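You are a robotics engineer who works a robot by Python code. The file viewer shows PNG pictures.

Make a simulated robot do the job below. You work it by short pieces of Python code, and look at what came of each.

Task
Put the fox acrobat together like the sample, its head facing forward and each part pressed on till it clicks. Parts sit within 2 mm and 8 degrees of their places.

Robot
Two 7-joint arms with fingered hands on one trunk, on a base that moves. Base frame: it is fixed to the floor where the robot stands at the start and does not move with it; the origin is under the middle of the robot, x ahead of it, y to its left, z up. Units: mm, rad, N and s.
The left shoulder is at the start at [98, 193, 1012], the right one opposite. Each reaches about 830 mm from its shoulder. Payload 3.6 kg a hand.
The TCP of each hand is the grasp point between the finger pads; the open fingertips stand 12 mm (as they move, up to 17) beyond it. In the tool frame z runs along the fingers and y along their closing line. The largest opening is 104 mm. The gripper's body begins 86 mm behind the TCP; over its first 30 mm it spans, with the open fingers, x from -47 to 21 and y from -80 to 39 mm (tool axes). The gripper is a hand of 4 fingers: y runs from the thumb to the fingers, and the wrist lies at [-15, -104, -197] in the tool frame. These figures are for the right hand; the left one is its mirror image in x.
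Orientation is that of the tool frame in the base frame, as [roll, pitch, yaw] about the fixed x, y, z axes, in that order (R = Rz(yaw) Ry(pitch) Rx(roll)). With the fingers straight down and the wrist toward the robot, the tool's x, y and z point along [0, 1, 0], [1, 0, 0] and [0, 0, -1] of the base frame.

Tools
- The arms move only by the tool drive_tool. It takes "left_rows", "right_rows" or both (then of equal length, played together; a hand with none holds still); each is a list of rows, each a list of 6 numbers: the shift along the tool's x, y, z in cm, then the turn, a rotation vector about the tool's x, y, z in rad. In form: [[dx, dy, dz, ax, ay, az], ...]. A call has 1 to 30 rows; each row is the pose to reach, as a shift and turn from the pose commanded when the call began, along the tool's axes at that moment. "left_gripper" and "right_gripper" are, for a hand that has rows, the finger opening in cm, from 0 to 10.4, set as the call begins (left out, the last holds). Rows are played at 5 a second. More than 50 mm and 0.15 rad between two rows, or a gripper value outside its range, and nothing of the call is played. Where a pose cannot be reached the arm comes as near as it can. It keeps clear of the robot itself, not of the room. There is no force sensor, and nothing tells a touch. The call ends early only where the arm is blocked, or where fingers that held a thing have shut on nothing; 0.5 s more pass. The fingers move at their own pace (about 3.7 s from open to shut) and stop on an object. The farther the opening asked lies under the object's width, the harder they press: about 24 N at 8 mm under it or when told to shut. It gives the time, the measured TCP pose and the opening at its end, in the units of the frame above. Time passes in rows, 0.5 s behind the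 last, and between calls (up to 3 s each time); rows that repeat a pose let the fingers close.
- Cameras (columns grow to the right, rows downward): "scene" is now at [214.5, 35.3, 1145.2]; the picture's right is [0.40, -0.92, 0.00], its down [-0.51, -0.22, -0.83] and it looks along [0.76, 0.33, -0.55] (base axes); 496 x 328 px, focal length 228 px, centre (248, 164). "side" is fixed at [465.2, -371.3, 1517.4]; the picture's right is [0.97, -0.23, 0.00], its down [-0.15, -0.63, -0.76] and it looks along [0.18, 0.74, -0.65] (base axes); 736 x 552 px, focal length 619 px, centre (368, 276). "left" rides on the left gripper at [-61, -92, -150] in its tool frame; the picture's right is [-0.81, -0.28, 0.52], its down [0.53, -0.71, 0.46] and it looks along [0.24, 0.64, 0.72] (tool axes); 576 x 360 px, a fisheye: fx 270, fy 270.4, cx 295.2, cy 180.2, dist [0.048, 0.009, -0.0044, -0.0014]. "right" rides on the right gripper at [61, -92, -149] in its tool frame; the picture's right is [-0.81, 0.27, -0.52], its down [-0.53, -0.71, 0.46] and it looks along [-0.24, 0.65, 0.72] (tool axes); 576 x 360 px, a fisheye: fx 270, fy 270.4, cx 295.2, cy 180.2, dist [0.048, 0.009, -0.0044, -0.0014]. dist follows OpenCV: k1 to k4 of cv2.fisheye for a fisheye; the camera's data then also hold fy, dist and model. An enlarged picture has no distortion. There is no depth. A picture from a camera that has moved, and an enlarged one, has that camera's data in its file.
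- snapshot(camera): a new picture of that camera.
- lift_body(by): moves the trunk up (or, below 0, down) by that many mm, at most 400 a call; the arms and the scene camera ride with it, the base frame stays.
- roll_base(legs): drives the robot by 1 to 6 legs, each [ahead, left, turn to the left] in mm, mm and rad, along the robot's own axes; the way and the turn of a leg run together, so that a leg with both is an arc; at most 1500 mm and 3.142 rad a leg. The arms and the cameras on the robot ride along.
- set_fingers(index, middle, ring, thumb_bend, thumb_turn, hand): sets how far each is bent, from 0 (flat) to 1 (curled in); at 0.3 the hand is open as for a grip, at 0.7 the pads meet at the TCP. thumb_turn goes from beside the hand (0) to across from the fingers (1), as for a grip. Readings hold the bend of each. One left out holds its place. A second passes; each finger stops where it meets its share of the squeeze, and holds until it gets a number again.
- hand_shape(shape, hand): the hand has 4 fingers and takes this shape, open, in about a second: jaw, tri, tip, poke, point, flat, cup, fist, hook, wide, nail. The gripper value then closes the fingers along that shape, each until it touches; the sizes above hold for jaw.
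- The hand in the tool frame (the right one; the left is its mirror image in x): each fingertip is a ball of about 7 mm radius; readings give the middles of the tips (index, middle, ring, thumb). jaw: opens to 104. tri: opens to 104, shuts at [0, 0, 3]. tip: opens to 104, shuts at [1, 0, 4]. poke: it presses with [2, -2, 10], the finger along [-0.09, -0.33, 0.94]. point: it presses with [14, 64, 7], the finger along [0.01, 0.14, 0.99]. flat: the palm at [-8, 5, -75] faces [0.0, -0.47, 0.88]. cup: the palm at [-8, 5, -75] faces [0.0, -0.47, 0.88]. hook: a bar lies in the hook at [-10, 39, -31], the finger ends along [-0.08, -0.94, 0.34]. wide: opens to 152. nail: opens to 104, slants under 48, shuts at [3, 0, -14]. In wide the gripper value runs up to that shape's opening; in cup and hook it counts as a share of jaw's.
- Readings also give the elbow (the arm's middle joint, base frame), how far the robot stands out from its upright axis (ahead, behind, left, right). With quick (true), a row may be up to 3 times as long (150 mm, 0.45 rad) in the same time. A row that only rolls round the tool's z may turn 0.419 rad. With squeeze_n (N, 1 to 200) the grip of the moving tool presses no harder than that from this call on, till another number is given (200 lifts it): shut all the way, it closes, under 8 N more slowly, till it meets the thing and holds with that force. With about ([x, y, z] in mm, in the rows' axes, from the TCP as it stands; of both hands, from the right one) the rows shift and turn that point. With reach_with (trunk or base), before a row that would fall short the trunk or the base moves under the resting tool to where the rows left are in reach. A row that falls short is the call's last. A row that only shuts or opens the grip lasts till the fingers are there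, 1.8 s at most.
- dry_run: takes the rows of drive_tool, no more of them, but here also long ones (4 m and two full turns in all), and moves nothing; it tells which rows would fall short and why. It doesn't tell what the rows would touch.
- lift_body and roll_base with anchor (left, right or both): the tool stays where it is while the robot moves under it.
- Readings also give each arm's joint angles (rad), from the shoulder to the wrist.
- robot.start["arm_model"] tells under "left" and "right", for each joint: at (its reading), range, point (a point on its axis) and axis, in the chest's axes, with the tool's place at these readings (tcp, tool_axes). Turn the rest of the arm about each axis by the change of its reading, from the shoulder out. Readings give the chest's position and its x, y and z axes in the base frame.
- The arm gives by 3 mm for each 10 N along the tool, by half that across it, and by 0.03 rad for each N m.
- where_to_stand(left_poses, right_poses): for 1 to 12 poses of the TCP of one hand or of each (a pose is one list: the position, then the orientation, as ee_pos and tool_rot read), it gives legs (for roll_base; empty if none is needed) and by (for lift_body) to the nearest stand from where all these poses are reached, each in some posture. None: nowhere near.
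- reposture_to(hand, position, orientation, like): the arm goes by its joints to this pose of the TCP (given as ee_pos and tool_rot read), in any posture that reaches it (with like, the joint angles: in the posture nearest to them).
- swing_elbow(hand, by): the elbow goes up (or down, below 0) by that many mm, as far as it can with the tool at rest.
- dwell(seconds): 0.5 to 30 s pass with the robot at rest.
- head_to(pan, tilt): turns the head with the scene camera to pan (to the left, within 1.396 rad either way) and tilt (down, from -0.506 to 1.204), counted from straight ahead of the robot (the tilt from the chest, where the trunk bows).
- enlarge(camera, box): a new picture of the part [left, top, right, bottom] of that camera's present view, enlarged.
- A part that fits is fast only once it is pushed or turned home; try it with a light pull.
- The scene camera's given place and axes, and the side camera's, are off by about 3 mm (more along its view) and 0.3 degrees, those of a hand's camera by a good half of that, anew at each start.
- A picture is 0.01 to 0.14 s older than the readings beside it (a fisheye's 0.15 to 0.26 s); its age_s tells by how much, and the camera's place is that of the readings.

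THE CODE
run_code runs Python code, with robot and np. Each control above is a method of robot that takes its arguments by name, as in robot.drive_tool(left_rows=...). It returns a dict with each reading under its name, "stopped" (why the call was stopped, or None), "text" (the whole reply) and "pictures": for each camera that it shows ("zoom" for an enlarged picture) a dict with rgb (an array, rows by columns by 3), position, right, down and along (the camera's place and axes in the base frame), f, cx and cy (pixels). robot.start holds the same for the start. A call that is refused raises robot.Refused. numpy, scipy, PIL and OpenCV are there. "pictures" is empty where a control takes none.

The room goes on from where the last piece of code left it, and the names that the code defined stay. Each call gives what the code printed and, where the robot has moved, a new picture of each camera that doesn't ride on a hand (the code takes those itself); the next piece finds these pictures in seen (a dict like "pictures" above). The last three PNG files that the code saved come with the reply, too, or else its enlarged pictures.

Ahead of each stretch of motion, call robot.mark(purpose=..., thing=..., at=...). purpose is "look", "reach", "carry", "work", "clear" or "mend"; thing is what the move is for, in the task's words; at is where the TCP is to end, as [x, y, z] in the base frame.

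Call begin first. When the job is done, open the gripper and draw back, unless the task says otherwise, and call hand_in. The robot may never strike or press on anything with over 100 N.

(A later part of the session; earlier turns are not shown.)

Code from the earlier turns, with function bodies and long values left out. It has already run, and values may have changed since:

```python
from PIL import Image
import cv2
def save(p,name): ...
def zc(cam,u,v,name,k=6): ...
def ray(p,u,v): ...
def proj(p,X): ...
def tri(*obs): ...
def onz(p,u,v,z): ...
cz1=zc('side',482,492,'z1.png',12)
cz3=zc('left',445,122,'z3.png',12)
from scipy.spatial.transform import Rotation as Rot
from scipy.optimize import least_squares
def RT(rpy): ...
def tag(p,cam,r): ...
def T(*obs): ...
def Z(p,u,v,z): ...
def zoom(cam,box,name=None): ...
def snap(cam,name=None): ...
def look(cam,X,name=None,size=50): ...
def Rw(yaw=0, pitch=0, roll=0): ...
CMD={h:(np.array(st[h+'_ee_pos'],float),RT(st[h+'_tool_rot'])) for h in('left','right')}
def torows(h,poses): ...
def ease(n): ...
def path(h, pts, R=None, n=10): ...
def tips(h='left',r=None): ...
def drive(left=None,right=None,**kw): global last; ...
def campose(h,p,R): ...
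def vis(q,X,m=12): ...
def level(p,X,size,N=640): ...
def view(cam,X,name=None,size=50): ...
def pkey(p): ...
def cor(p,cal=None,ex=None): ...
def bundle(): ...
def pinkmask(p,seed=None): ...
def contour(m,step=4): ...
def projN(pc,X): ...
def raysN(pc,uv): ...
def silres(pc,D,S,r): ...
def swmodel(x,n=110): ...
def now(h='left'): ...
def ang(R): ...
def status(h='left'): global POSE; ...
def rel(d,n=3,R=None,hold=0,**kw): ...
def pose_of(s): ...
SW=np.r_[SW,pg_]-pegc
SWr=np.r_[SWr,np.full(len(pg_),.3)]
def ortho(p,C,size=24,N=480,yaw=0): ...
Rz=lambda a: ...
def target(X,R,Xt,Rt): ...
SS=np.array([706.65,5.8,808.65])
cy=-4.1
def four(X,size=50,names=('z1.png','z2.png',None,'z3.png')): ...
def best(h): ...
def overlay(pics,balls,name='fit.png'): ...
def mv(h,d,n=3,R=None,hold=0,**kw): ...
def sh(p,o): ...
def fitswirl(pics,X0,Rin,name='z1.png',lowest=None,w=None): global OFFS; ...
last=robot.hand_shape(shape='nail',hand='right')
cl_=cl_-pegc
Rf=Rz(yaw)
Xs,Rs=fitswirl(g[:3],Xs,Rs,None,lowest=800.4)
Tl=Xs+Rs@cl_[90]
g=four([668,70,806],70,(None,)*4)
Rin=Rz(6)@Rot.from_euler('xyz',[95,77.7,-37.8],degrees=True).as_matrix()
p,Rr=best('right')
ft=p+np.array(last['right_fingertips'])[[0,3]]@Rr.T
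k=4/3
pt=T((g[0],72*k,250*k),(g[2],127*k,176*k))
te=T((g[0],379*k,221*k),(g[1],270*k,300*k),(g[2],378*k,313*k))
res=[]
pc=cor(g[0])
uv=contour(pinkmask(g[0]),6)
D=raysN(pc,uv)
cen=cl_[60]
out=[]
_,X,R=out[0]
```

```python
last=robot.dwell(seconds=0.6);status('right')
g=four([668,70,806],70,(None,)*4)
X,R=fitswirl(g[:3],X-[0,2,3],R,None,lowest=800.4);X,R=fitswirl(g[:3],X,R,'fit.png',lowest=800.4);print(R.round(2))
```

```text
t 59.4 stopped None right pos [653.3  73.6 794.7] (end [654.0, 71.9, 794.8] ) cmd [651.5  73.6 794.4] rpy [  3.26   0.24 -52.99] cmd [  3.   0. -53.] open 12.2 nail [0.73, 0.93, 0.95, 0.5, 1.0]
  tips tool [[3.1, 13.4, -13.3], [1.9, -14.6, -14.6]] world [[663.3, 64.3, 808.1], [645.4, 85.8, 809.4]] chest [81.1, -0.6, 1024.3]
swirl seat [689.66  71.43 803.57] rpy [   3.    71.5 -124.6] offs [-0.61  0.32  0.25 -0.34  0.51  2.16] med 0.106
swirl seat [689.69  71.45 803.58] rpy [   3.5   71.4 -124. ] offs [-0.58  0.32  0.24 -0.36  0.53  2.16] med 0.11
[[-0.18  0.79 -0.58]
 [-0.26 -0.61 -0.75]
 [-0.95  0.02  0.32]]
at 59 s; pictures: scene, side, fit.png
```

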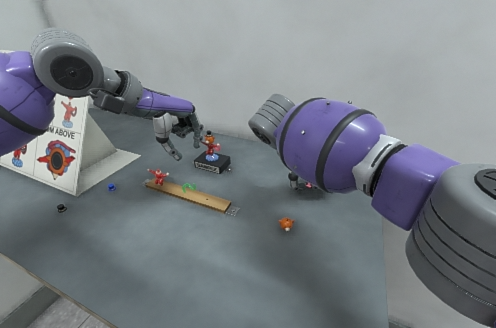

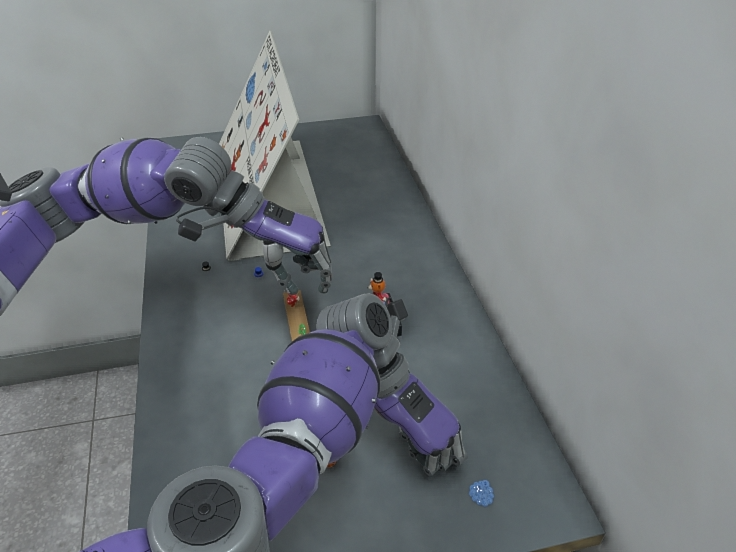

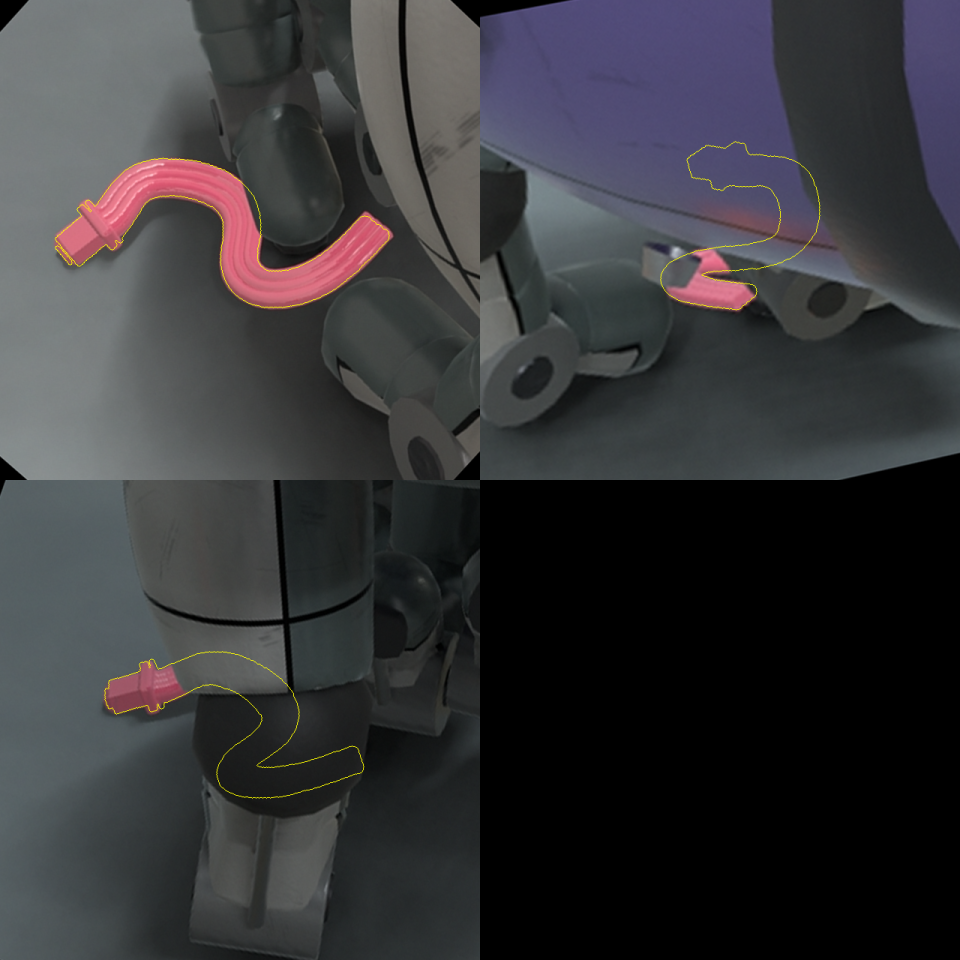

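```python
Xs,Rs=X,R;Tl=Xs+Rs@cl_[91]
gs=[sh(p,o) for p,o in zip(g,OFFS)]
th=tri((gs[0],383*k,338*k),(gs[1],137*k,318*k));ix=onz(gs[0],295*k,200*k,th[0][2]-1);print(th,Tl)
print('along/across/up: index',Rf.T@(ix-Tl),'thumb',Rf.T@(th[0]-Tl))
d=-Rf.T@((ix+th[0])/2-Tl);d[2]=2.0;d[0]=np.clip(d[0],-1,1);d[1]=np.clip(d[1],-2,2);print(d)
mv('right',Rf@d,2)
mv('right',[0,0,0],1,right_gripper=0,squeeze_n=5)
g=four([668,70,806],70,('z1.png',None,None,None))
X,R=fitswirl(g[:3],Xs,Rs,None);X,R=fitswirl(g[:3],X,R,'fit.png');print(R.round(2),X+R@cl_[91])
```

```text
(array([644. ,  83. , 809.1]), [0.0, 0.0]) [654.55110971  73.24294134 806.85687554]
along/across/up: index [13.29986846 -1.69685713  1.24312446] thumb [-14.14214985  -2.5545464    2.24312446]
[0.4211407 2.        2.       ]
t 60.0 stopped None right pos [655.4  73.9 796.1] (end [656.1, 74.4, 797.5] ) cmd [653.3  74.5 796.4] rpy [  3.16   0.2  -52.93] cmd [  3.   0. -53.] open 12.2 nail [0.73, 0.93, 0.95, 0.5, 1.0]
  tips tool [[3.1, 13.4, -13.3], [1.9, -14.6, -14.6]] world [[665.3, 64.6, 809.5], [647.5, 86.1, 810.9]] chest [81.1, -0.6, 1024.3]
t 61.3 stopped None right pos [655.4  73.6 796. ] (end [656.2, 74.2, 797.4] ) cmd [653.3  74.5 796.4] rpy [  3.19   0.18 -52.97] cmd [  3.   0. -53.] open 0.2 nail [0.76, 0.95, 0.98, 0.5, 1.0]
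  tips tool [[3.9, 6.2, -12.8], [3.4, -10.0, -15.4]] world [[661.7, 70.6, 809.0], [651.4, 83.1, 811.6]] chest [81.1, -0.6, 1024.3]
swirl seat [690.93  74.74 804.31] rpy [  17.3   72.2 -108.2] offs [ 0.28  0.79  0.26 -0.64  0.43  1.58] med 0.167
swirl seat [690.63  75.32 804.6 ] rpy [  15.9   73.3 -108.8] offs [ 0.34  0.57  0.25 -0.61  0.25  1.63] med 0.136
[[-0.09  0.83 -0.56]
 [-0.27 -0.56 -0.78]
 [-0.96  0.08  0.28]] [655.29268724  74.99937264 805.29080727]
at 61 s; pictures: scene, side, z1.png, fit.png
```

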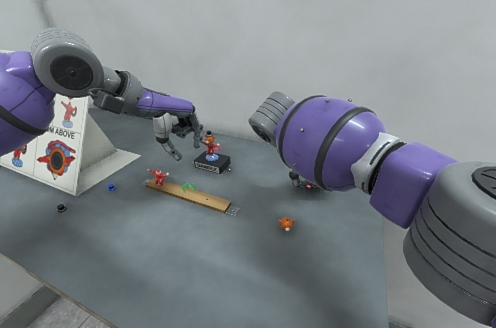

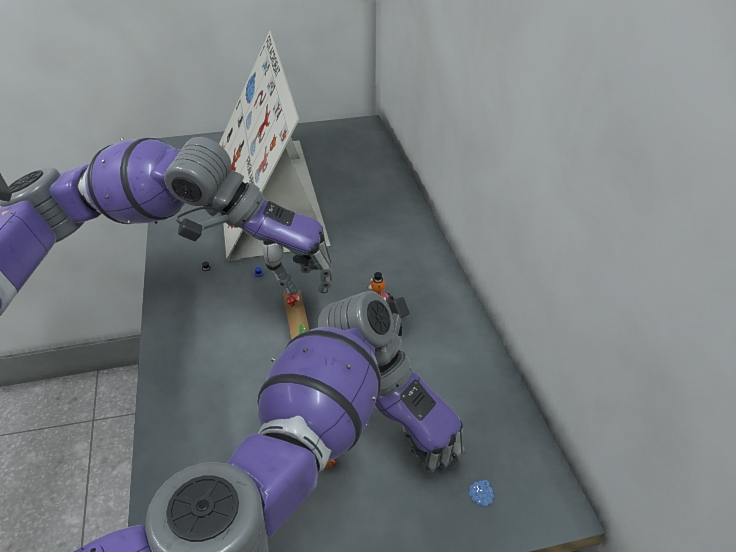

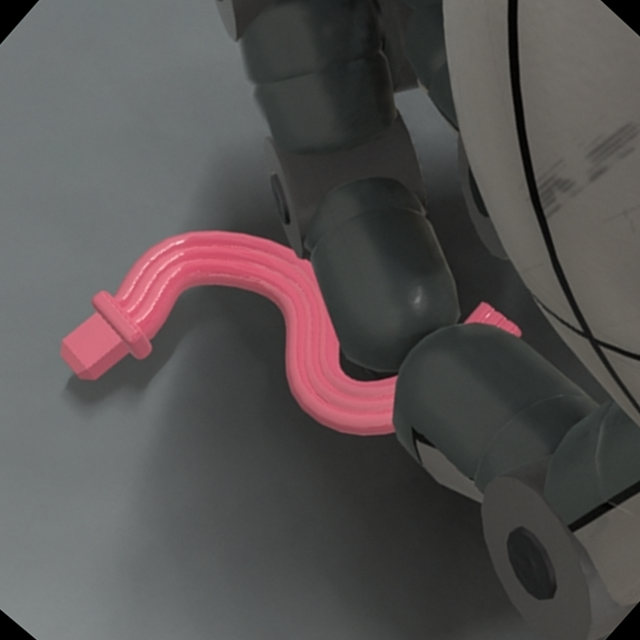

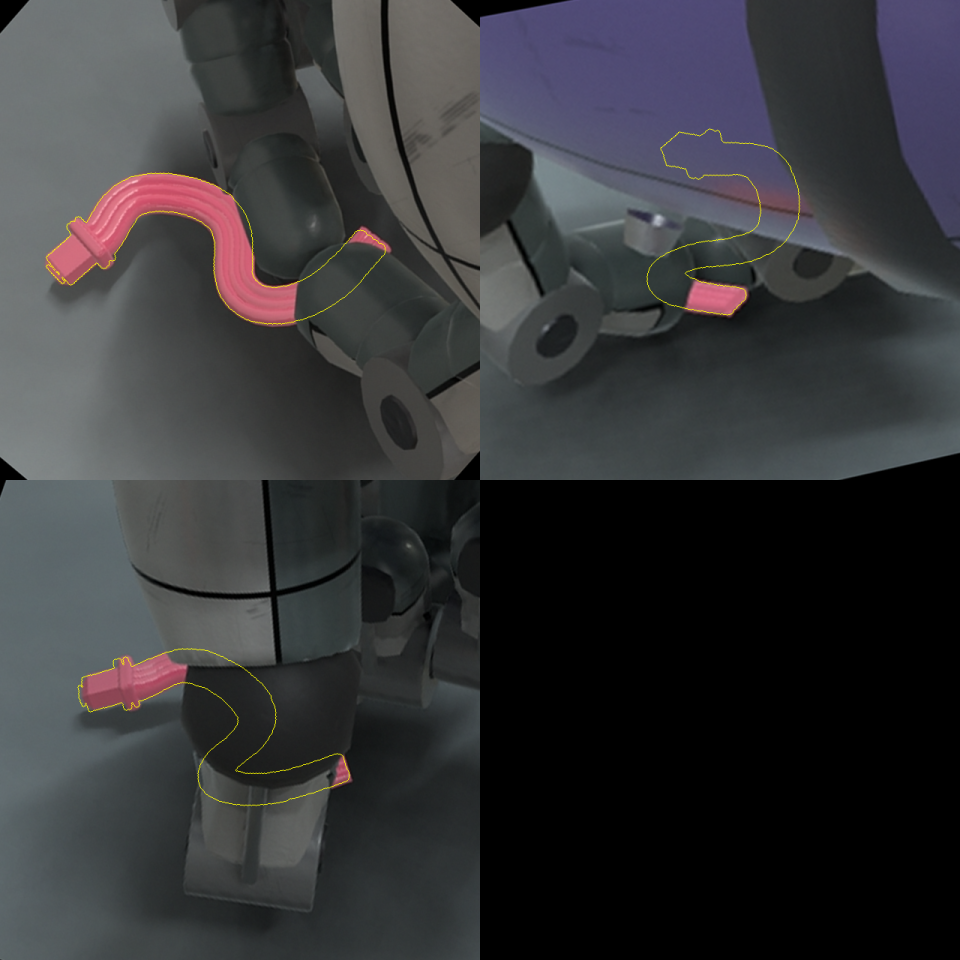

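```python
Xs,Rs=X,R
p0,Rc=CMD['right']
ps=[(p0+[0,0,z],Rc) for z in(0.3,1,2.5,5,9,14,19,23,25)]
drive(right=ps)
g=four([668,70,824],80,('z1.png','z2.png',None,None))
X,R=fitswirl(g[:3],Xs+[0,0,24],Rs,None);X,R=fitswirl(g[:3],X,R,'fit.png');print(R.round(2),X+R@cl_[91])
```

```text
t 63.5 stopped None right pos [654.6  75.  821. ] (end [654.9, 76.1, 822.6] ) cmd [653.3  74.5 821.4] rpy [  3.15   0.21 -53.06] cmd [  3.   0. -53.] open 0.2 nail [0.76, 0.99, 1.0, 0.5, 1.0]
  tips tool [[3.9, 6.2, -12.8], [3.4, -10.0, -15.4]] world [[660.9, 72.0, 834.0], [650.6, 84.5, 836.6]] chest [81.1, -0.6, 1024.3]
swirl seat [690.06  77.87 828.22] rpy [  10.4   74.  -111.9] offs [ 0.42  0.37  0.29 -0.88  0.34  2.69] med 0.116
swirl seat [689.99  77.85 828.22] rpy [   9.2   74.4 -113.2] offs [ 0.44  0.39  0.29 -0.89  0.32  2.69] med 0.1
[[-0.11  0.85 -0.52]
 [-0.25 -0.53 -0.81]
 [-0.96  0.04  0.27]] [654.71236942  76.26517387 829.72171548]
at 64 s; pictures: scene, side, z1.png, z2.png, fit.png
```

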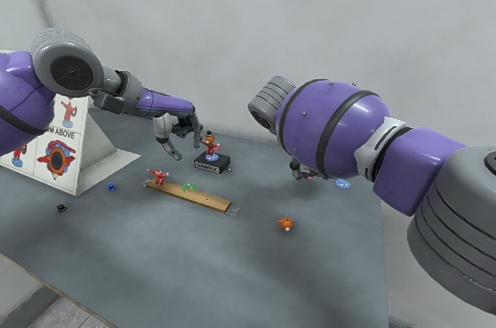

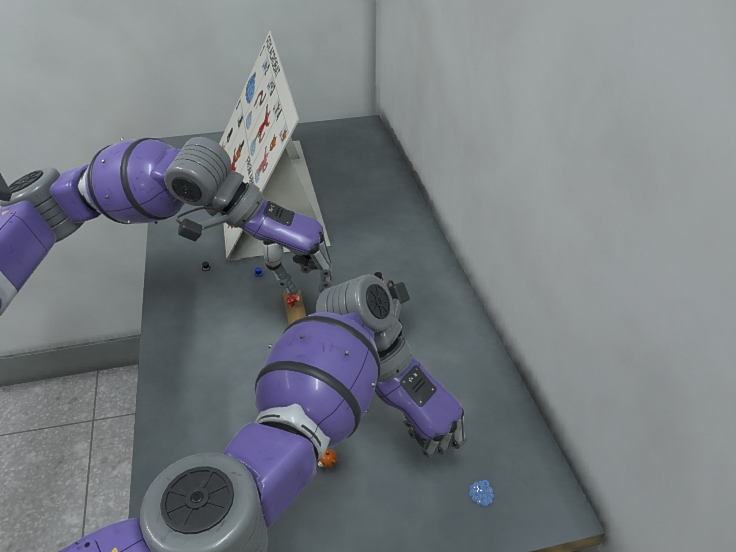

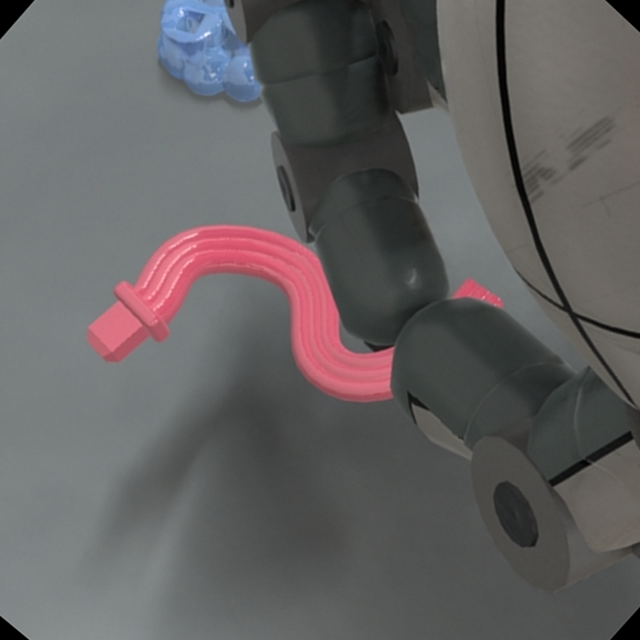

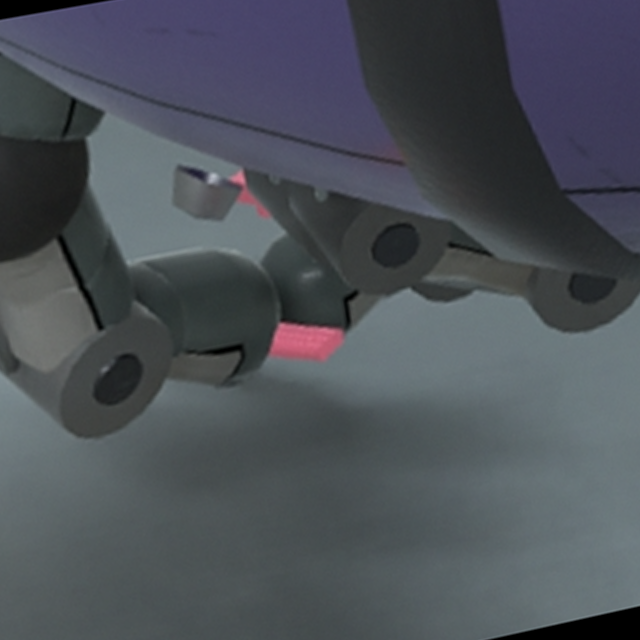

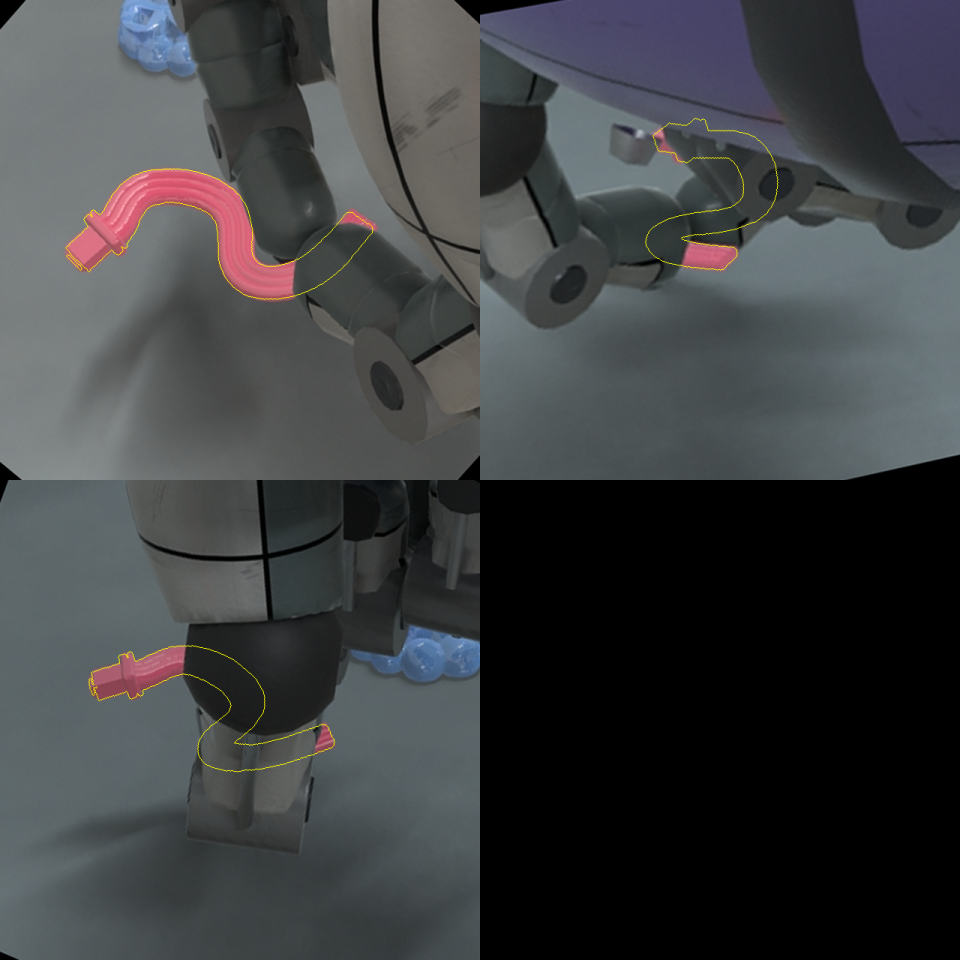

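```python
Xs,Rs=X,R
p,Rr=best('right')
def hand_at(seat,Rt):
    M=Rt@Rs.T;return np.array(seat)+M@(p-Xs),M@Rr
HP={'cam':((61,-92,-149),0),'camback':((66,-105,-163),26),'j7':((-15,-71,-153),38),'j6':((-15,-104,-197),45),'thenar':((8,-40,-75),18),'thMCP':((5,-33,-42),13),'thIP':((3,-28,-16),12),'ixDIP':((4,22,-20),10),'ixPIP':((5,28,-40),11),'ixMCP':((10,25,-85),12),'palm':((21,-50,-100),0),'base':((0,-50,-120),30)}
def tabled(X):
    dy=-82-X[1];dz=X[2]-800.4
    return dz if dy<0 else (np.hypot(dy,dz) if dz>0 else dy)
for tilt in[(0,0),(0,5),(-5,5)]:
  for h in(1.5,):
    pi_,Ri=hand_at(SS+[0,0,h],Rot.from_euler('xyz',[tilt[0],tilt[1],cy],degrees=True).as_matrix())
    print(tilt,pi_.round(1),ang(Ri),'z axis',Ri[:,2].round(2))
    print({k_:((pi_+Ri@v).round().tolist(),round(float(tabled(pi_+Ri@v)-r)))for k_,(v,r) in HP.items()})
    rv=Rot.from_matrix(Rr.T@Ri).as_rotvec()
    rs=[(p+(pi_-p)*s+[0,0,70*np.sin(np.pi*s)**.5],Rr@Rot.from_rotvec(rv*s).as_matrix()) for s in np.linspace(.05,.9999,24)]
    print(robot.dry_run(right_rows=torows('right',rs))['text'].split('\n')[0])
Xc=p+Rr@[30,-92,-160]
a=view('left',Xc,'z1.png',200) if False else None
a=view('side',Xc,None,220);b=view('scene',Xc,None,220)
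overlay([a,b],[(p+Rr@np.array(v),max(r,2)) for v,r in HP.values()])
```

```text
(0, 0) [715.  -23.8 828.7] [-70.38 -19.48  77.5 ] z axis [ 0.94 -0.09 -0.32]
{'cam': ([540.0, -71.0, 791.0], -9), 'camback': ([523.0, -80.0, 787.0], -40), 'j7': ([560.0, -80.0, 867.0], 28), 'j6': ([512.0, -107.0, 870.0], 29), 'thenar': ([634.0, -50.0, 832.0], 14), 'thMCP': ([667.0, -48.0, 827.0], 13), 'thIP': ([693.0, -47.0, 822.0], 9), 'ixDIP': ([700.0, -0.0, 839.0], 28), 'ixPIP': ([682.0, 8.0, 846.0], 35), 'ixMCP': ([637.0, 11.0, 855.0], 43), 'palm': ([605.0, -52.0, 825.0], 25), 'base': ([592.0, -58.0, 850.0], 20)}
right hand would fall short: row 19, 20, 21, 22, 23, 24 (row 19: joint 3, 5 at its end (1 is at the shoulder); short by 5.0 mm and 0.07 rad; another posture of the arm reaches the last pose; with reach_with the robot looks for a place from which the rows are in reach)
(0, 5) [716.6 -23.9 827.7] [-65.15 -18.68  75.79] z axis [ 0.91 -0.09 -0.4 ]
{'cam': ([539.0, -71.0, 805.0], 5), 'camback': ([521.0, -80.0, 802.0], -24), 'j7': ([565.0, -81.0, 879.0], 40), 'j6': ([518.0, -107.0, 886.0], 44), 'thenar': ([636.0, -51.0, 838.0], 19), 'thMCP': ([669.0, -48.0, 830.0], 16), 'thIP': ([694.0, -47.0, 823.0], 10), 'ixDIP': ([702.0, -0.0, 839.0], 29), 'ixPIP': ([685.0, 7.0, 848.0], 37), 'ixMCP': ([641.0, 11.0, 861.0], 49), 'palm': ([607.0, -52.0, 833.0], 33), 'base': ([595.0, -59.0, 859.0], 29)}
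right hand would fall short: row 19, 20, 21, 22, 23, 24 (row 19: joint 3, 5 at its end (1 is at the shoulder); short by 3.0 mm and 0.035 rad; another posture of the arm reaches the last pose; with reach_with the robot looks for a place from which the rows are in reach)
(-5, 5) [716.9 -22.2 830.1] [-66.03 -13.77  76.47] z axis [ 0.91 -0.12 -0.39]
{'cam': ([539.0, -73.0, 813.0], 12), 'camback': ([522.0, -82.0, 811.0], -16), 'j7': ([567.0, -76.0, 887.0], 49), 'j6': ([519.0, -101.0, 896.0], 53), 'thenar': ([637.0, -49.0, 843.0], 25), 'thMCP': ([669.0, -47.0, 834.0], 21), 'thIP': ([695.0, -46.0, 827.0], 15), 'ixDIP': ([702.0, 2.0, 840.0], 29), 'ixPIP': ([685.0, 11.0, 848.0], 37), 'ixMCP': ([642.0, 15.0, 861.0], 48), 'palm': ([607.0, -51.0, 839.0], 39), 'base': ([596.0, -55.0, 866.0], 35)}
right hand would fall short: row 20, 21, 22, 23, 24 (row 20: joint 3, 5 at its end (1 is at the shoulder); short by 8.0 mm and 0.105 rad; another posture of the arm reaches the last pose; with reach_with the robot looks for a place from which the rows are in reach)
at 64 s; pictures: scene, side, fit.png
```

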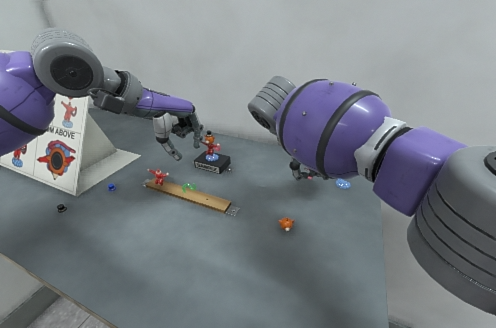

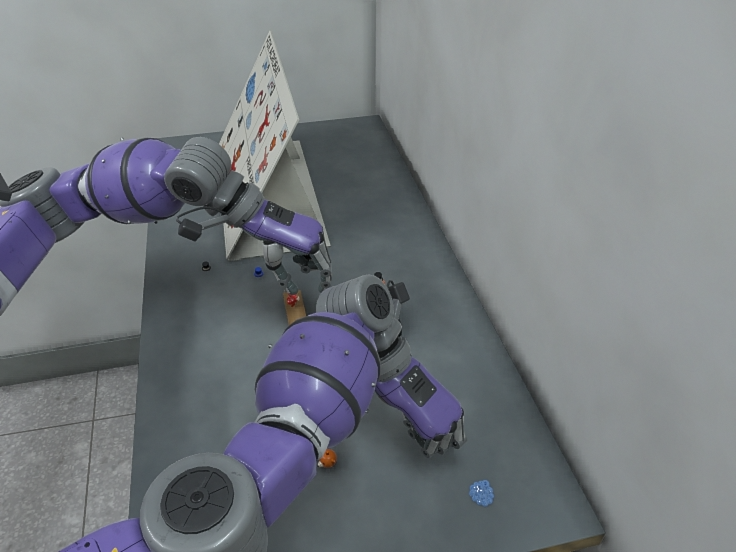

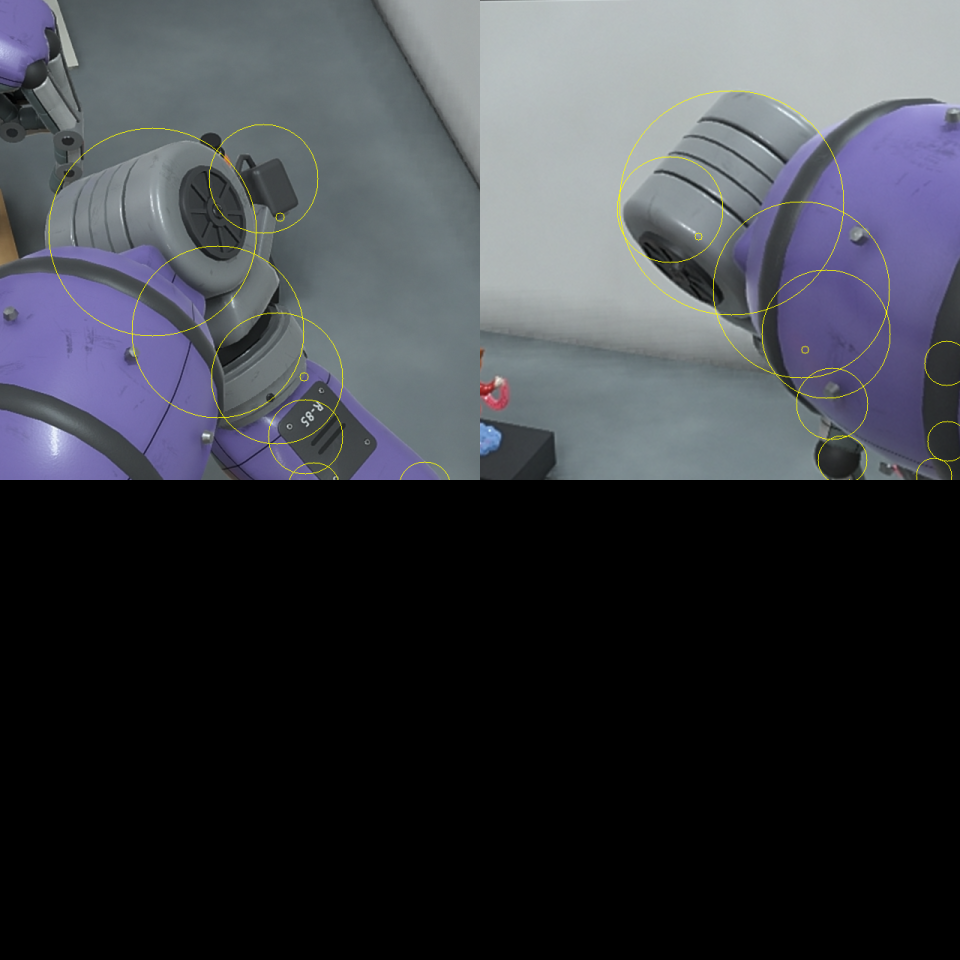

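```python
HP['camback']=((64,-100,-158),18)
def trial(pi_,Ri,n=24,lift=70):
    rv=Rot.from_matrix(Rr.T@Ri).as_rotvec()
    rs=[(p+(pi_-p)*s+[0,0,lift*np.sin(np.pi*s)**.5],Rr@Rot.from_rotvec(rv*s).as_matrix()) for s in np.linspace(.05,.9999,n)]
    return robot.dry_run(right_rows=torows('right',rs))['text'].split('\n')[0]
for cyaw,dxy in[(10,(0,0)),(18,(0,0)),(24,(0,0)),(35,(0,0)),(18,(-40,0)),(24,(-40,0)),(10,(-40,-15))]:
    pi_,Ri=hand_at(SS+[dxy[0],dxy[1],0.5],Rz(cyaw))
    print(cyaw,dxy,pi_.round(1),ang(Ri),{k_:round(float(tabled(pi_+Ri@v)-r))for k_,(v,r) in HP.items() if k_ in('camback','j7','j6','base','thIP')},trial(pi_,Ri))
print(last['right_joint angles'],last['trunk travel left (down, up)'])
```

```text
10 (0, 0) [722.  -20.8 827.7] [-70.38 -19.48  91.6 ] {'camback': 17, 'j7': 35, 'j6': 52, 'thIP': 8, 'base': 19} right hand would fall short: row 17, 18, 19, 20, 21, 22, 23, 24 (row 17: joint 3, 5 at its end (1 is at the shoulder); short by 7.0 mm and 0.105 rad; another posture of the arm reaches the last pose; with reach_with the robot looks for a place from which the rows are in reach)
18 (0, 0) [725.6 -18.4 827.7] [-70.38 -19.48  99.6 ] {'camback': 37, 'j7': 43, 'j6': 68, 'thIP': 8, 'base': 21} right hand would fall short: row 16, 17, 18, 19, 20, 21, 22, 23, 24 (row 16: joint 3, 5 at its end (1 is at the shoulder); short by 7.0 mm and 0.122 rad; another posture of the arm reaches the last pose; with reach_with the robot looks for a place from which the rows are in reach)
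24 (0, 0) [728.  -16.3 827.7] [-70.38 -19.48 105.6 ] {'camback': 51, 'j7': 49, 'j6': 79, 'thIP': 8, 'base': 24} right hand would fall short: row 15, 16, 17, 18, 19, 20, 21, 22, 23, 24 (row 15: joint 3, 5 at its end (1 is at the shoulder); short by 6.0 mm and 0.105 rad; another posture of the arm reaches the last pose; with reach_with the robot looks for a place from which the rows are in reach)
35 (0, 0) [731.8 -11.9 827.7] [-70.38 -19.48 116.6 ] {'camback': 70, 'j7': 59, 'j6': 95, 'thIP': 8, 'base': 30} right hand would fall short: row 14, 15, 16, 17, 18, 19, 20, 21, 22, 23, 24 (row 14: joint 3, 5 at its end (1 is at the shoulder); short by 7.0 mm and 0.14 rad; another posture of the arm reaches the last pose; with reach_with the robot looks for a place from which the rows are in reach)
18 (-40, 0) [685.6 -18.4 827.7] [-70.38 -19.48  99.6 ] {'camback': 37, 'j7': 43, 'j6': 68, 'thIP': 8, 'base': 21} right hand would fall short: row 16, 17, 18, 19, 20, 21, 22, 23, 24 (row 16: joint 3, 5 at its end (1 is at the shoulder); short by 6.0 mm and 0.105 rad; another posture of the arm reaches the last pose; with reach_with the robot looks for a place from which the rows are in reach)
24 (-40, 0) [688.  -16.3 827.7] [-70.38 -19.48 105.6 ] {'camback': 51, 'j7': 49, 'j6': 79, 'thIP': 8, 'base': 24} right hand would fall short: row 15, 16, 17, 18, 19, 20, 21, 22, 23, 24 (row 15: joint 3, 5 at its end (1 is at the shoulder); short by 5.0 mm and 0.087 rad; another posture of the arm reaches the last pose; with reach_with the robot looks for a place from which the rows are in reach)
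10 (-40, -15) [682.  -35.8 827.7] [-70.38 -19.48  91.6 ] {'camback': 32, 'j7': 42, 'j6': 63, 'thIP': 8, 'base': 22} right hand would fall short: row 17, 18, 19, 20, 21, 22, 23, 24 (row 17: joint 3, 5 at its end (1 is at the shoulder); short by 8.0 mm and 0.105 rad; another posture of the arm reaches the last pose; with reach_with the robot looks for a place from which the rows are in reach)
[2.234, -0.257, -1.566, 0.749, -2.19, 1.751, -1.253] [-240.0, 297.0]
at 64 s; pictures: scene, side
```

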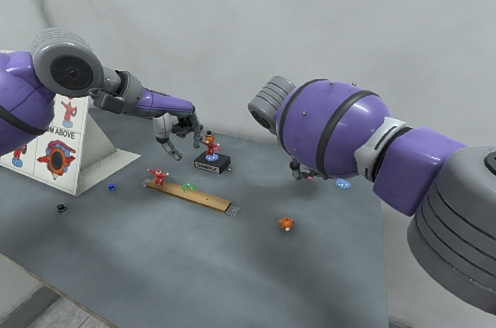

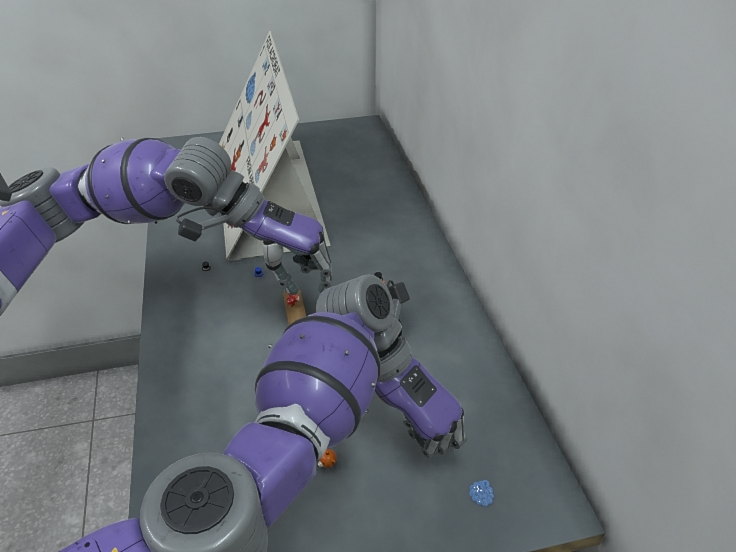

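```python
AM=robot.start['arm_model']
def fk(h,q,r=None):
    r=last if r is None else r;m=AM[h]
    Rc=np.array(r['chest axes']).T;pc=np.array(r['chest position'])
    M=np.eye(3);t=np.zeros(3);pts=[]
    for a,pt_,ax,qi in zip(m['at'],m['point'],m['axis'],q):
        ax=np.array(ax)/np.linalg.norm(ax);pt_=np.array(pt_);pts.append(pc+Rc@(M@pt_+t))
        Ri=Rot.from_rotvec(ax*(qi-a)).as_matrix();t=t+M@(pt_-Ri@pt_);M=M@Ri
    return pc+Rc@(M@np.array(m['tcp'])+t),Rc@M@np.array(m['tool_axes']).T,np.array(pts)
q0=np.array(last['right_joint angles']);a,b,_=fk('right',q0);print(a,ang(b),p)
def ik(h,pt_,Rt_,qi,wq=0.0):
    rg=np.array(AM[h]['range']);qi=np.clip(qi,rg[:,0]+.02,rg[:,1]-.02)
    def f(q):
        a,b,_=fk(h,q);return np.r_[a-pt_,200*Rot.from_matrix(b@Rt_.T).as_rotvec(),wq*(q-qi)]
    s=least_squares(f,qi,bounds=(rg[:,0]+.01,rg[:,1]-.01),max_nfev=60);return s.x,np.linalg.norm(s.fun[:6])
pi_,Ri=hand_at(SS+[0,0,0.5],Rz(13))
rng=np.random.default_rng(0);rg=np.array(AM['right']['range']);sol=[]
for i in range(60):
    q,e=ik('right',pi_,Ri,rng.uniform(rg[:,0],rg[:,1]))
    if e<1: sol.append(q)
sol.sort(key=lambda q:(q[5]>0,q[2]))
for q in sol: print(q.round(2),'elbow',fk('right',q)[2][3].round())
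```

```text
[653.06581884  74.28458976 822.29238346] [  3.1    0.15 -53.05] [654.74154533  75.56369543 821.81135244]
[ 1.96  0.64 -1.64  1.5  -1.32 -0.21  1.62] elbow [ 355. -357.  942.]
[ 1.84  0.64 -1.45  1.5  -1.23 -0.1   1.41] elbow [ 346. -356.  916.]
[ 1.83  0.64 -1.43  1.5  -1.19 -0.09  1.36] elbow [ 345. -356.  912.]
[ 1.73  0.62 -1.29  1.5  -0.12 -0.03  0.2 ] elbow [ 339. -352.  892.]
[ 1.72  0.62 -1.27  1.5   0.2  -0.03 -0.13] elbow [ 338. -352.  890.]
[ 1.71  0.62 -1.25  1.5   0.5  -0.03 -0.44] elbow [ 337. -351.  887.]
[ 1.7   0.62 -1.24  1.5   0.6  -0.04 -0.54] elbow [ 337. -351.  886.]
[ 1.7   0.61 -1.23  1.5   0.71 -0.04 -0.66] elbow [ 336. -351.  885.]
[ 1.63  0.59 -1.13  1.5   1.21 -0.1  -1.22] elbow [ 331. -345.  870.]
[ 1.35  0.38 -0.62  1.5   1.28 -0.43 -1.65] elbow [ 306. -294.  801.]
[ 1.35  0.38 -0.61  1.5   1.27 -0.44 -1.65] elbow [ 306. -293.  801.]
[ 1.27  0.26 -0.42  1.5   1.21 -0.58 -1.75] elbow [ 297. -260.  780.]
[ 1.23  0.12 -0.25  1.5   1.13 -0.73 -1.86] elbow [ 290. -222.  767.]
[ 1.2  -0.   -0.11  1.5   1.06 -0.84 -1.94] elbow [ 286. -189.  762.]
[ 1.2  -0.14  0.06  1.5   0.97 -0.97 -2.04] elbow [ 283. -151.  764.]
[-0.94  2.55  1.14  1.5  -1.29 -0.41  1.8 ] elbow [ 370. -346.  993.]
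[-0.95  2.54  1.15  1.5  -1.29 -0.4   1.79] elbow [ 369. -347.  991.]
[-1.14  2.5   1.44  1.5  -1.32 -0.24  1.65] elbow [ 357. -356.  950.]
[-1.14  2.5   1.45  1.5  -1.32 -0.23  1.65] elbow [ 357. -356.  950.]
[ 1.84  0.64 -1.45  1.5   1.93  0.1  -1.75] elbow [ 346. -356.  915.]
[ 1.66  0.6  -1.17  1.5  -2.03  0.07  2.05] elbow [ 333. -348.  876.]
[ 1.62  0.59 -1.12  1.5  -1.92  0.1   1.9 ] elbow [ 331. -345.  869.]
[ 1.59  0.57 -1.05  1.5  -1.85  0.14  1.8 ] elbow [ 328. -341.  860.]
[ 1.43  0.47 -0.78  1.5  -1.83  0.32  1.58] elbow [ 314. -316.  822.]
[ 1.36  0.39 -0.64  1.5  -1.86  0.42  1.5 ] elbow [ 307. -297.  804.]
[ 1.34  0.37 -0.6   1.5  -1.87  0.45  1.48] elbow [ 305. -291.  799.]
[ 1.22  0.08 -0.2   1.5  -2.03  0.76  1.26] elbow [ 288. -213.  765.]
[ 1.21 -0.25  0.18  1.5  -2.24  1.06  1.02] elbow [ 283. -122.  770.]
[ 1.25 -0.38  0.35  1.5  -2.35  1.17  0.91] elbow [286. -87. 786.]
[-1.    2.53  1.22  1.5   1.84  0.36 -1.38] elbow [ 367. -350.  981.]
[-1.13  2.5   1.42  1.5   1.82  0.25 -1.48] elbow [ 358. -356.  953.]
[-1.14  2.5   1.44  1.5   1.82  0.24 -1.49] elbow [ 357. -356.  951.]
[-1.14  2.5   1.45  1.5   1.82  0.23 -1.49] elbow [ 357. -356.  950.]
at 64 s; pictures: none, as the robot has not moved
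```

```python
def jpath(h,qa,qb,n):
    return [fk(h,qa+(qb-qa)*s)[:2] for s in ease(n)]
pw,Ri=hand_at(SS+[-35,-85,75],Rz(15))
for qi in([2.05,0.62,-1.75,1.5,-1.32,-0.3,1.7],[1.5,0.5,-0.9,1.5,-1.83,0.25,1.65]):
    qb,e=ik('right',pw,Ri,np.array(qi),0.5);ps=jpath('right',q0,qb,28)
    print(qb.round(2),e,robot.dry_run(right_rows=torows('right',ps))['text'].split('\n')[0])
    print([a.round().tolist() for a,_ in ps[::3]],max(Rot.from_matrix(a[1].T@b[1]).magnitude() for a,b in zip(ps,ps[1:])))
    print([round(float(min(tabled(a+b@v)-r for v,r in HP.values()))) for a,b in ps[::2]])
Cm=np.array([698,-4,803.])
ims=[ortho(q,Cm,50,500) for q in(cz1,cz3)]
for im in ims:
    for t in range(0,500,50): cv2.line(im,(t,0),(t,8),(255,255,0),1);cv2.line(im,(0,t),(8,t),(255,255,0),1)
Image.fromarray(np.hstack(ims)).save('z1.png')
```

```text
[ 2.37  0.91 -1.99  1.72 -1.71 -0.27  2.22] 0.00777386618539942 right hand would fall short: row 21, 22, 23, 24, 25, 26, 27, 28 (row 21: joint 3, 5 at its end (1 is at the shoulder); short by 4.0 mm and 1.292 rad; another posture of the arm reaches the last pose; with reach_with the robot looks for a place from which the rows are in reach)
[[657.0, 74.0, 822.0], [685.0, 73.0, 824.0], [724.0, 66.0, 831.0], [757.0, 50.0, 846.0], [774.0, 20.0, 862.0], [771.0, -19.0, 873.0], [753.0, -55.0, 879.0], [726.0, -81.0, 885.0], [702.0, -97.0, 895.0], [689.0, -104.0, 902.0]] 0.2143705338499724
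[26, 28, 32, 33, 35, 36, 36, 33, 36, 44, 60, 76, 90, 95]
[ 1.49  0.78 -0.74  1.72 -1.57  0.4   1.59] 0.001788054225798263 right hand would fall short: row 21, 22, 23, 24, 25, 26, 27, 28 (row 21: joint 3, 5 at its end (1 is at the shoulder); short by 6.0 mm and 1.379 rad; another posture of the arm reaches the last pose; with reach_with the robot looks for a place from which the rows are in reach)
[[654.0, 76.0, 819.0], [659.0, 86.0, 801.0], [667.0, 100.0, 782.0], [678.0, 106.0, 776.0], [693.0, 89.0, 788.0], [706.0, 47.0, 811.0], [710.0, -6.0, 838.0], [705.0, -55.0, 865.0], [696.0, -89.0, 889.0], [689.0, -104.0, 902.0]] 0.2123121588665117
[24, 15, -3, -20, -34, -39, -36, -27, -9, 15, 41, 64, 81, 93]
at 64 s; pictures: scene, side, z1.png
```

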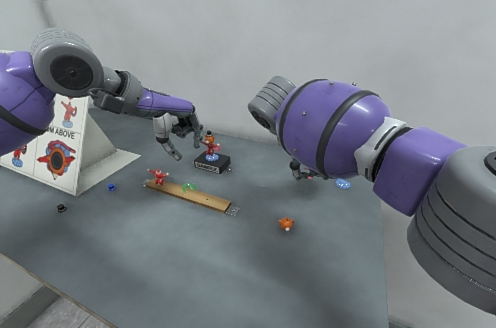

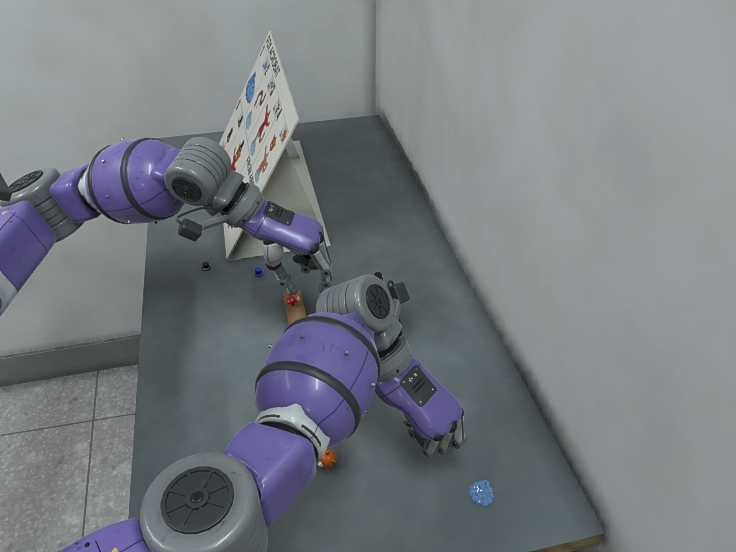

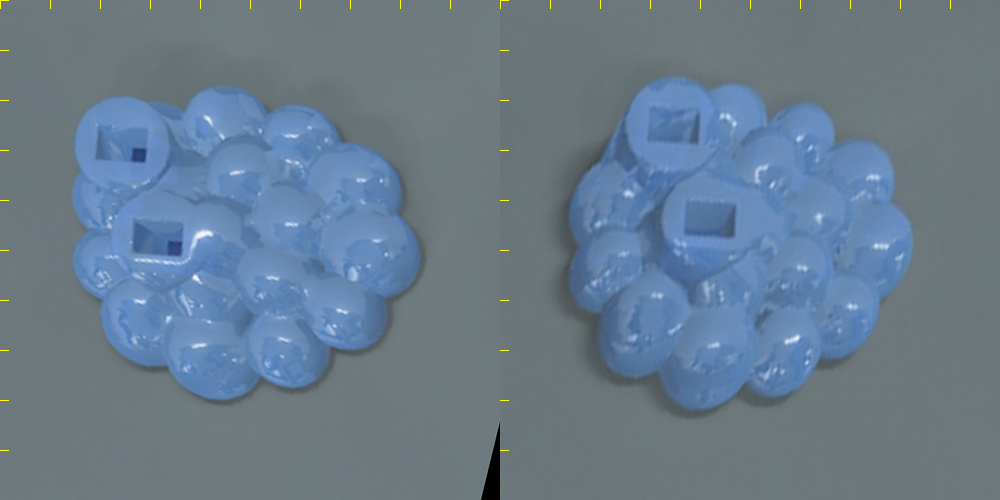

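```python
from scipy.spatial.transform import Slerp
def chain(h,way,step=0.12,dmax=25):
    out=[];a=CMD[h]
    for b in way:
        rv=Rot.from_matrix(a[1].T@b[1]).as_rotvec();n=int(np.ceil(max(np.linalg.norm(rv)/step,np.linalg.norm(np.array(b[0])-a[0])/dmax,1)))
        out+=[(a[0]+(np.array(b[0])-a[0])*s,a[1]@Rot.from_rotvec(rv*s).as_matrix()) for s in np.arange(1,n+1)/n];a=(np.array(b[0],float),b[1])
    return out
for cyaw in(12,20):
  pi_,Ri=hand_at(SS+[0,0,0.5],Rz(cyaw));print(cyaw,ang(Ri))
  for vp,vr in[((690,-100,900),(87,2,-55)),((660,-130,870),(90,5,-50)),((640,-120,870),(60,0,-40)),((700,-150,860),(40,-20,-30)),((700,-150,860),(20,-40,0)),((720,-120,950),(70,0,-50)),((660,-200,840),(70,0,-50)),((650,-100,900),(110,10,-50)),((650,-100,900),(90,-20,-30))]:
    ps=chain('right',[(vp,Rw(*vr)),(pi_+[0,0,25],Ri),(pi_,Ri)],0.2,50)
    print(vp,vr,len(ps),robot.dry_run(right_rows=torows('right',ps[-30:]))['text'].split('\n')[0][:170])
```

```text
12 [-70.38 -19.48  93.6 ]
(690, -100, 900) (87, 2, -55) 17 right hand would fall short: row 16, 17 (row 16: joint 5, 7 at its end (1 is at the shoulder); short by 34.0 mm and 0.192 rad; another posture of the arm reaches the last
(660, -130, 870) (90, 5, -50) 18 right hand would fall short: row 14, 17, 18 (row 14: joint 3, 7 at its end (1 is at the shoulder); short by 4.0 mm and 0.035 rad; another posture of the arm reaches the l
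(640, -120, 870) (60, 0, -40) 16 right hand would fall short: row 14, 15, 16 (row 14: joint 5, 7 at its end (1 is at the shoulder); short by 3.0 mm and 0.017 rad; another posture of the arm reaches the l
(700, -150, 860) (40, -20, -30) 15 right hand would fall short: row 13, 14, 15 (row 13: joint 5, 7 at its end (1 is at the shoulder); short by 21.0 mm and 0.157 rad; another posture of the arm reaches the 
(700, -150, 860) (20, -40, 0) 16 right hand would fall short: row 7, 13, 14, 15, 16 (row 7: joint 5 at its end (1 is at the shoulder); short by 18.0 mm and 0.105 rad; another posture of the arm reaches t
(720, -120, 950) (70, 0, -50) 16 right hand would fall short: row 15, 16 (row 15: joint 5, 7 at its end (1 is at the shoulder); short by 36.0 mm and 0.175 rad; another posture of the arm reaches the last
(660, -200, 840) (70, 0, -50) 17 right hand would fall short: row 15, 16, 17 (row 15: joint 5, 7 at its end (1 is at the shoulder); short by 23.0 mm and 0.087 rad; another posture of the arm reaches the 
(650, -100, 900) (110, 10, -50) 20 right hand would fall short: row 15, 18, 19, 20 (row 15: joint 1, 3, 5 at its end (1 is at the shoulder); short by 14.0 mm and 0.209 rad; another posture of the arm reach
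(650, -100, 900) (90, -20, -30) 18 right hand would fall short: row 17, 18 (row 17: joint 5, 7 at its end (1 is at the shoulder); short by 21.0 mm and 0.157 rad; another posture of the arm reaches the last
20 [-70.38 -19.48 101.6 ]
(690, -100, 900) (87, 2, -55) 17 right hand would fall short: row 16, 17 (row 16: joint 5, 7 at its end (1 is at the shoulder); short by 26.0 mm and 0.157 rad; another posture of the arm reaches the last
(660, -130, 870) (90, 5, -50) 18 right hand would fall short: row 14, 17, 18 (row 14: joint 3, 7 at its end (1 is at the shoulder); short by 4.0 mm and 0.035 rad; another posture of the arm reaches the l
(640, -120, 870) (60, 0, -40) 17 right hand would fall short: row 16, 17 (row 16: joint 5, 7 at its end (1 is at the shoulder); short by 28.0 mm and 0.192 rad; another posture of the arm reaches the last
(700, -150, 860) (40, -20, -30) 16 right hand would fall short: row 14, 15, 16 (row 14: joint 5, 7 at its end (1 is at the shoulder); short by 7.0 mm and 0.052 rad; another posture of the arm reaches the l
(700, -150, 860) (20, -40, 0) 16 right hand would fall short: row 7, 14, 15, 16 (row 7: joint 5 at its end (1 is at the shoulder); short by 18.0 mm and 0.105 rad; another posture of the arm reaches the l
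(720, -120, 950) (70, 0, -50) 17 right hand would fall short: row 16, 17 (row 16: joint 5, 7 at its end (1 is at the shoulder); short by 27.0 mm and 0.157 rad; another posture of the arm reaches the last
(660, -200, 840) (70, 0, -50) 17 right hand would fall short: row 15, 16, 17 (row 15: joint 5, 7 at its end (1 is at the shoulder); short by 10.0 mm and 0.035 rad; another posture of the arm reaches the 
(650, -100, 900) (110, 10, -50) 20 right hand would fall short: row 15, 19, 20 (row 15: joint 1, 3, 5 at its end (1 is at the shoulder); short by 14.0 mm and 0.209 rad; another posture of the arm reaches t
(650, -100, 900) (90, -20, -30) 18 right hand would fall short: row 17, 18 (row 17: joint 5, 7 at its end (1 is at the shoulder); short by 16.0 mm and 0.087 rad; another posture of the arm reaches the last
at 64 s; pictures: scene, side
```

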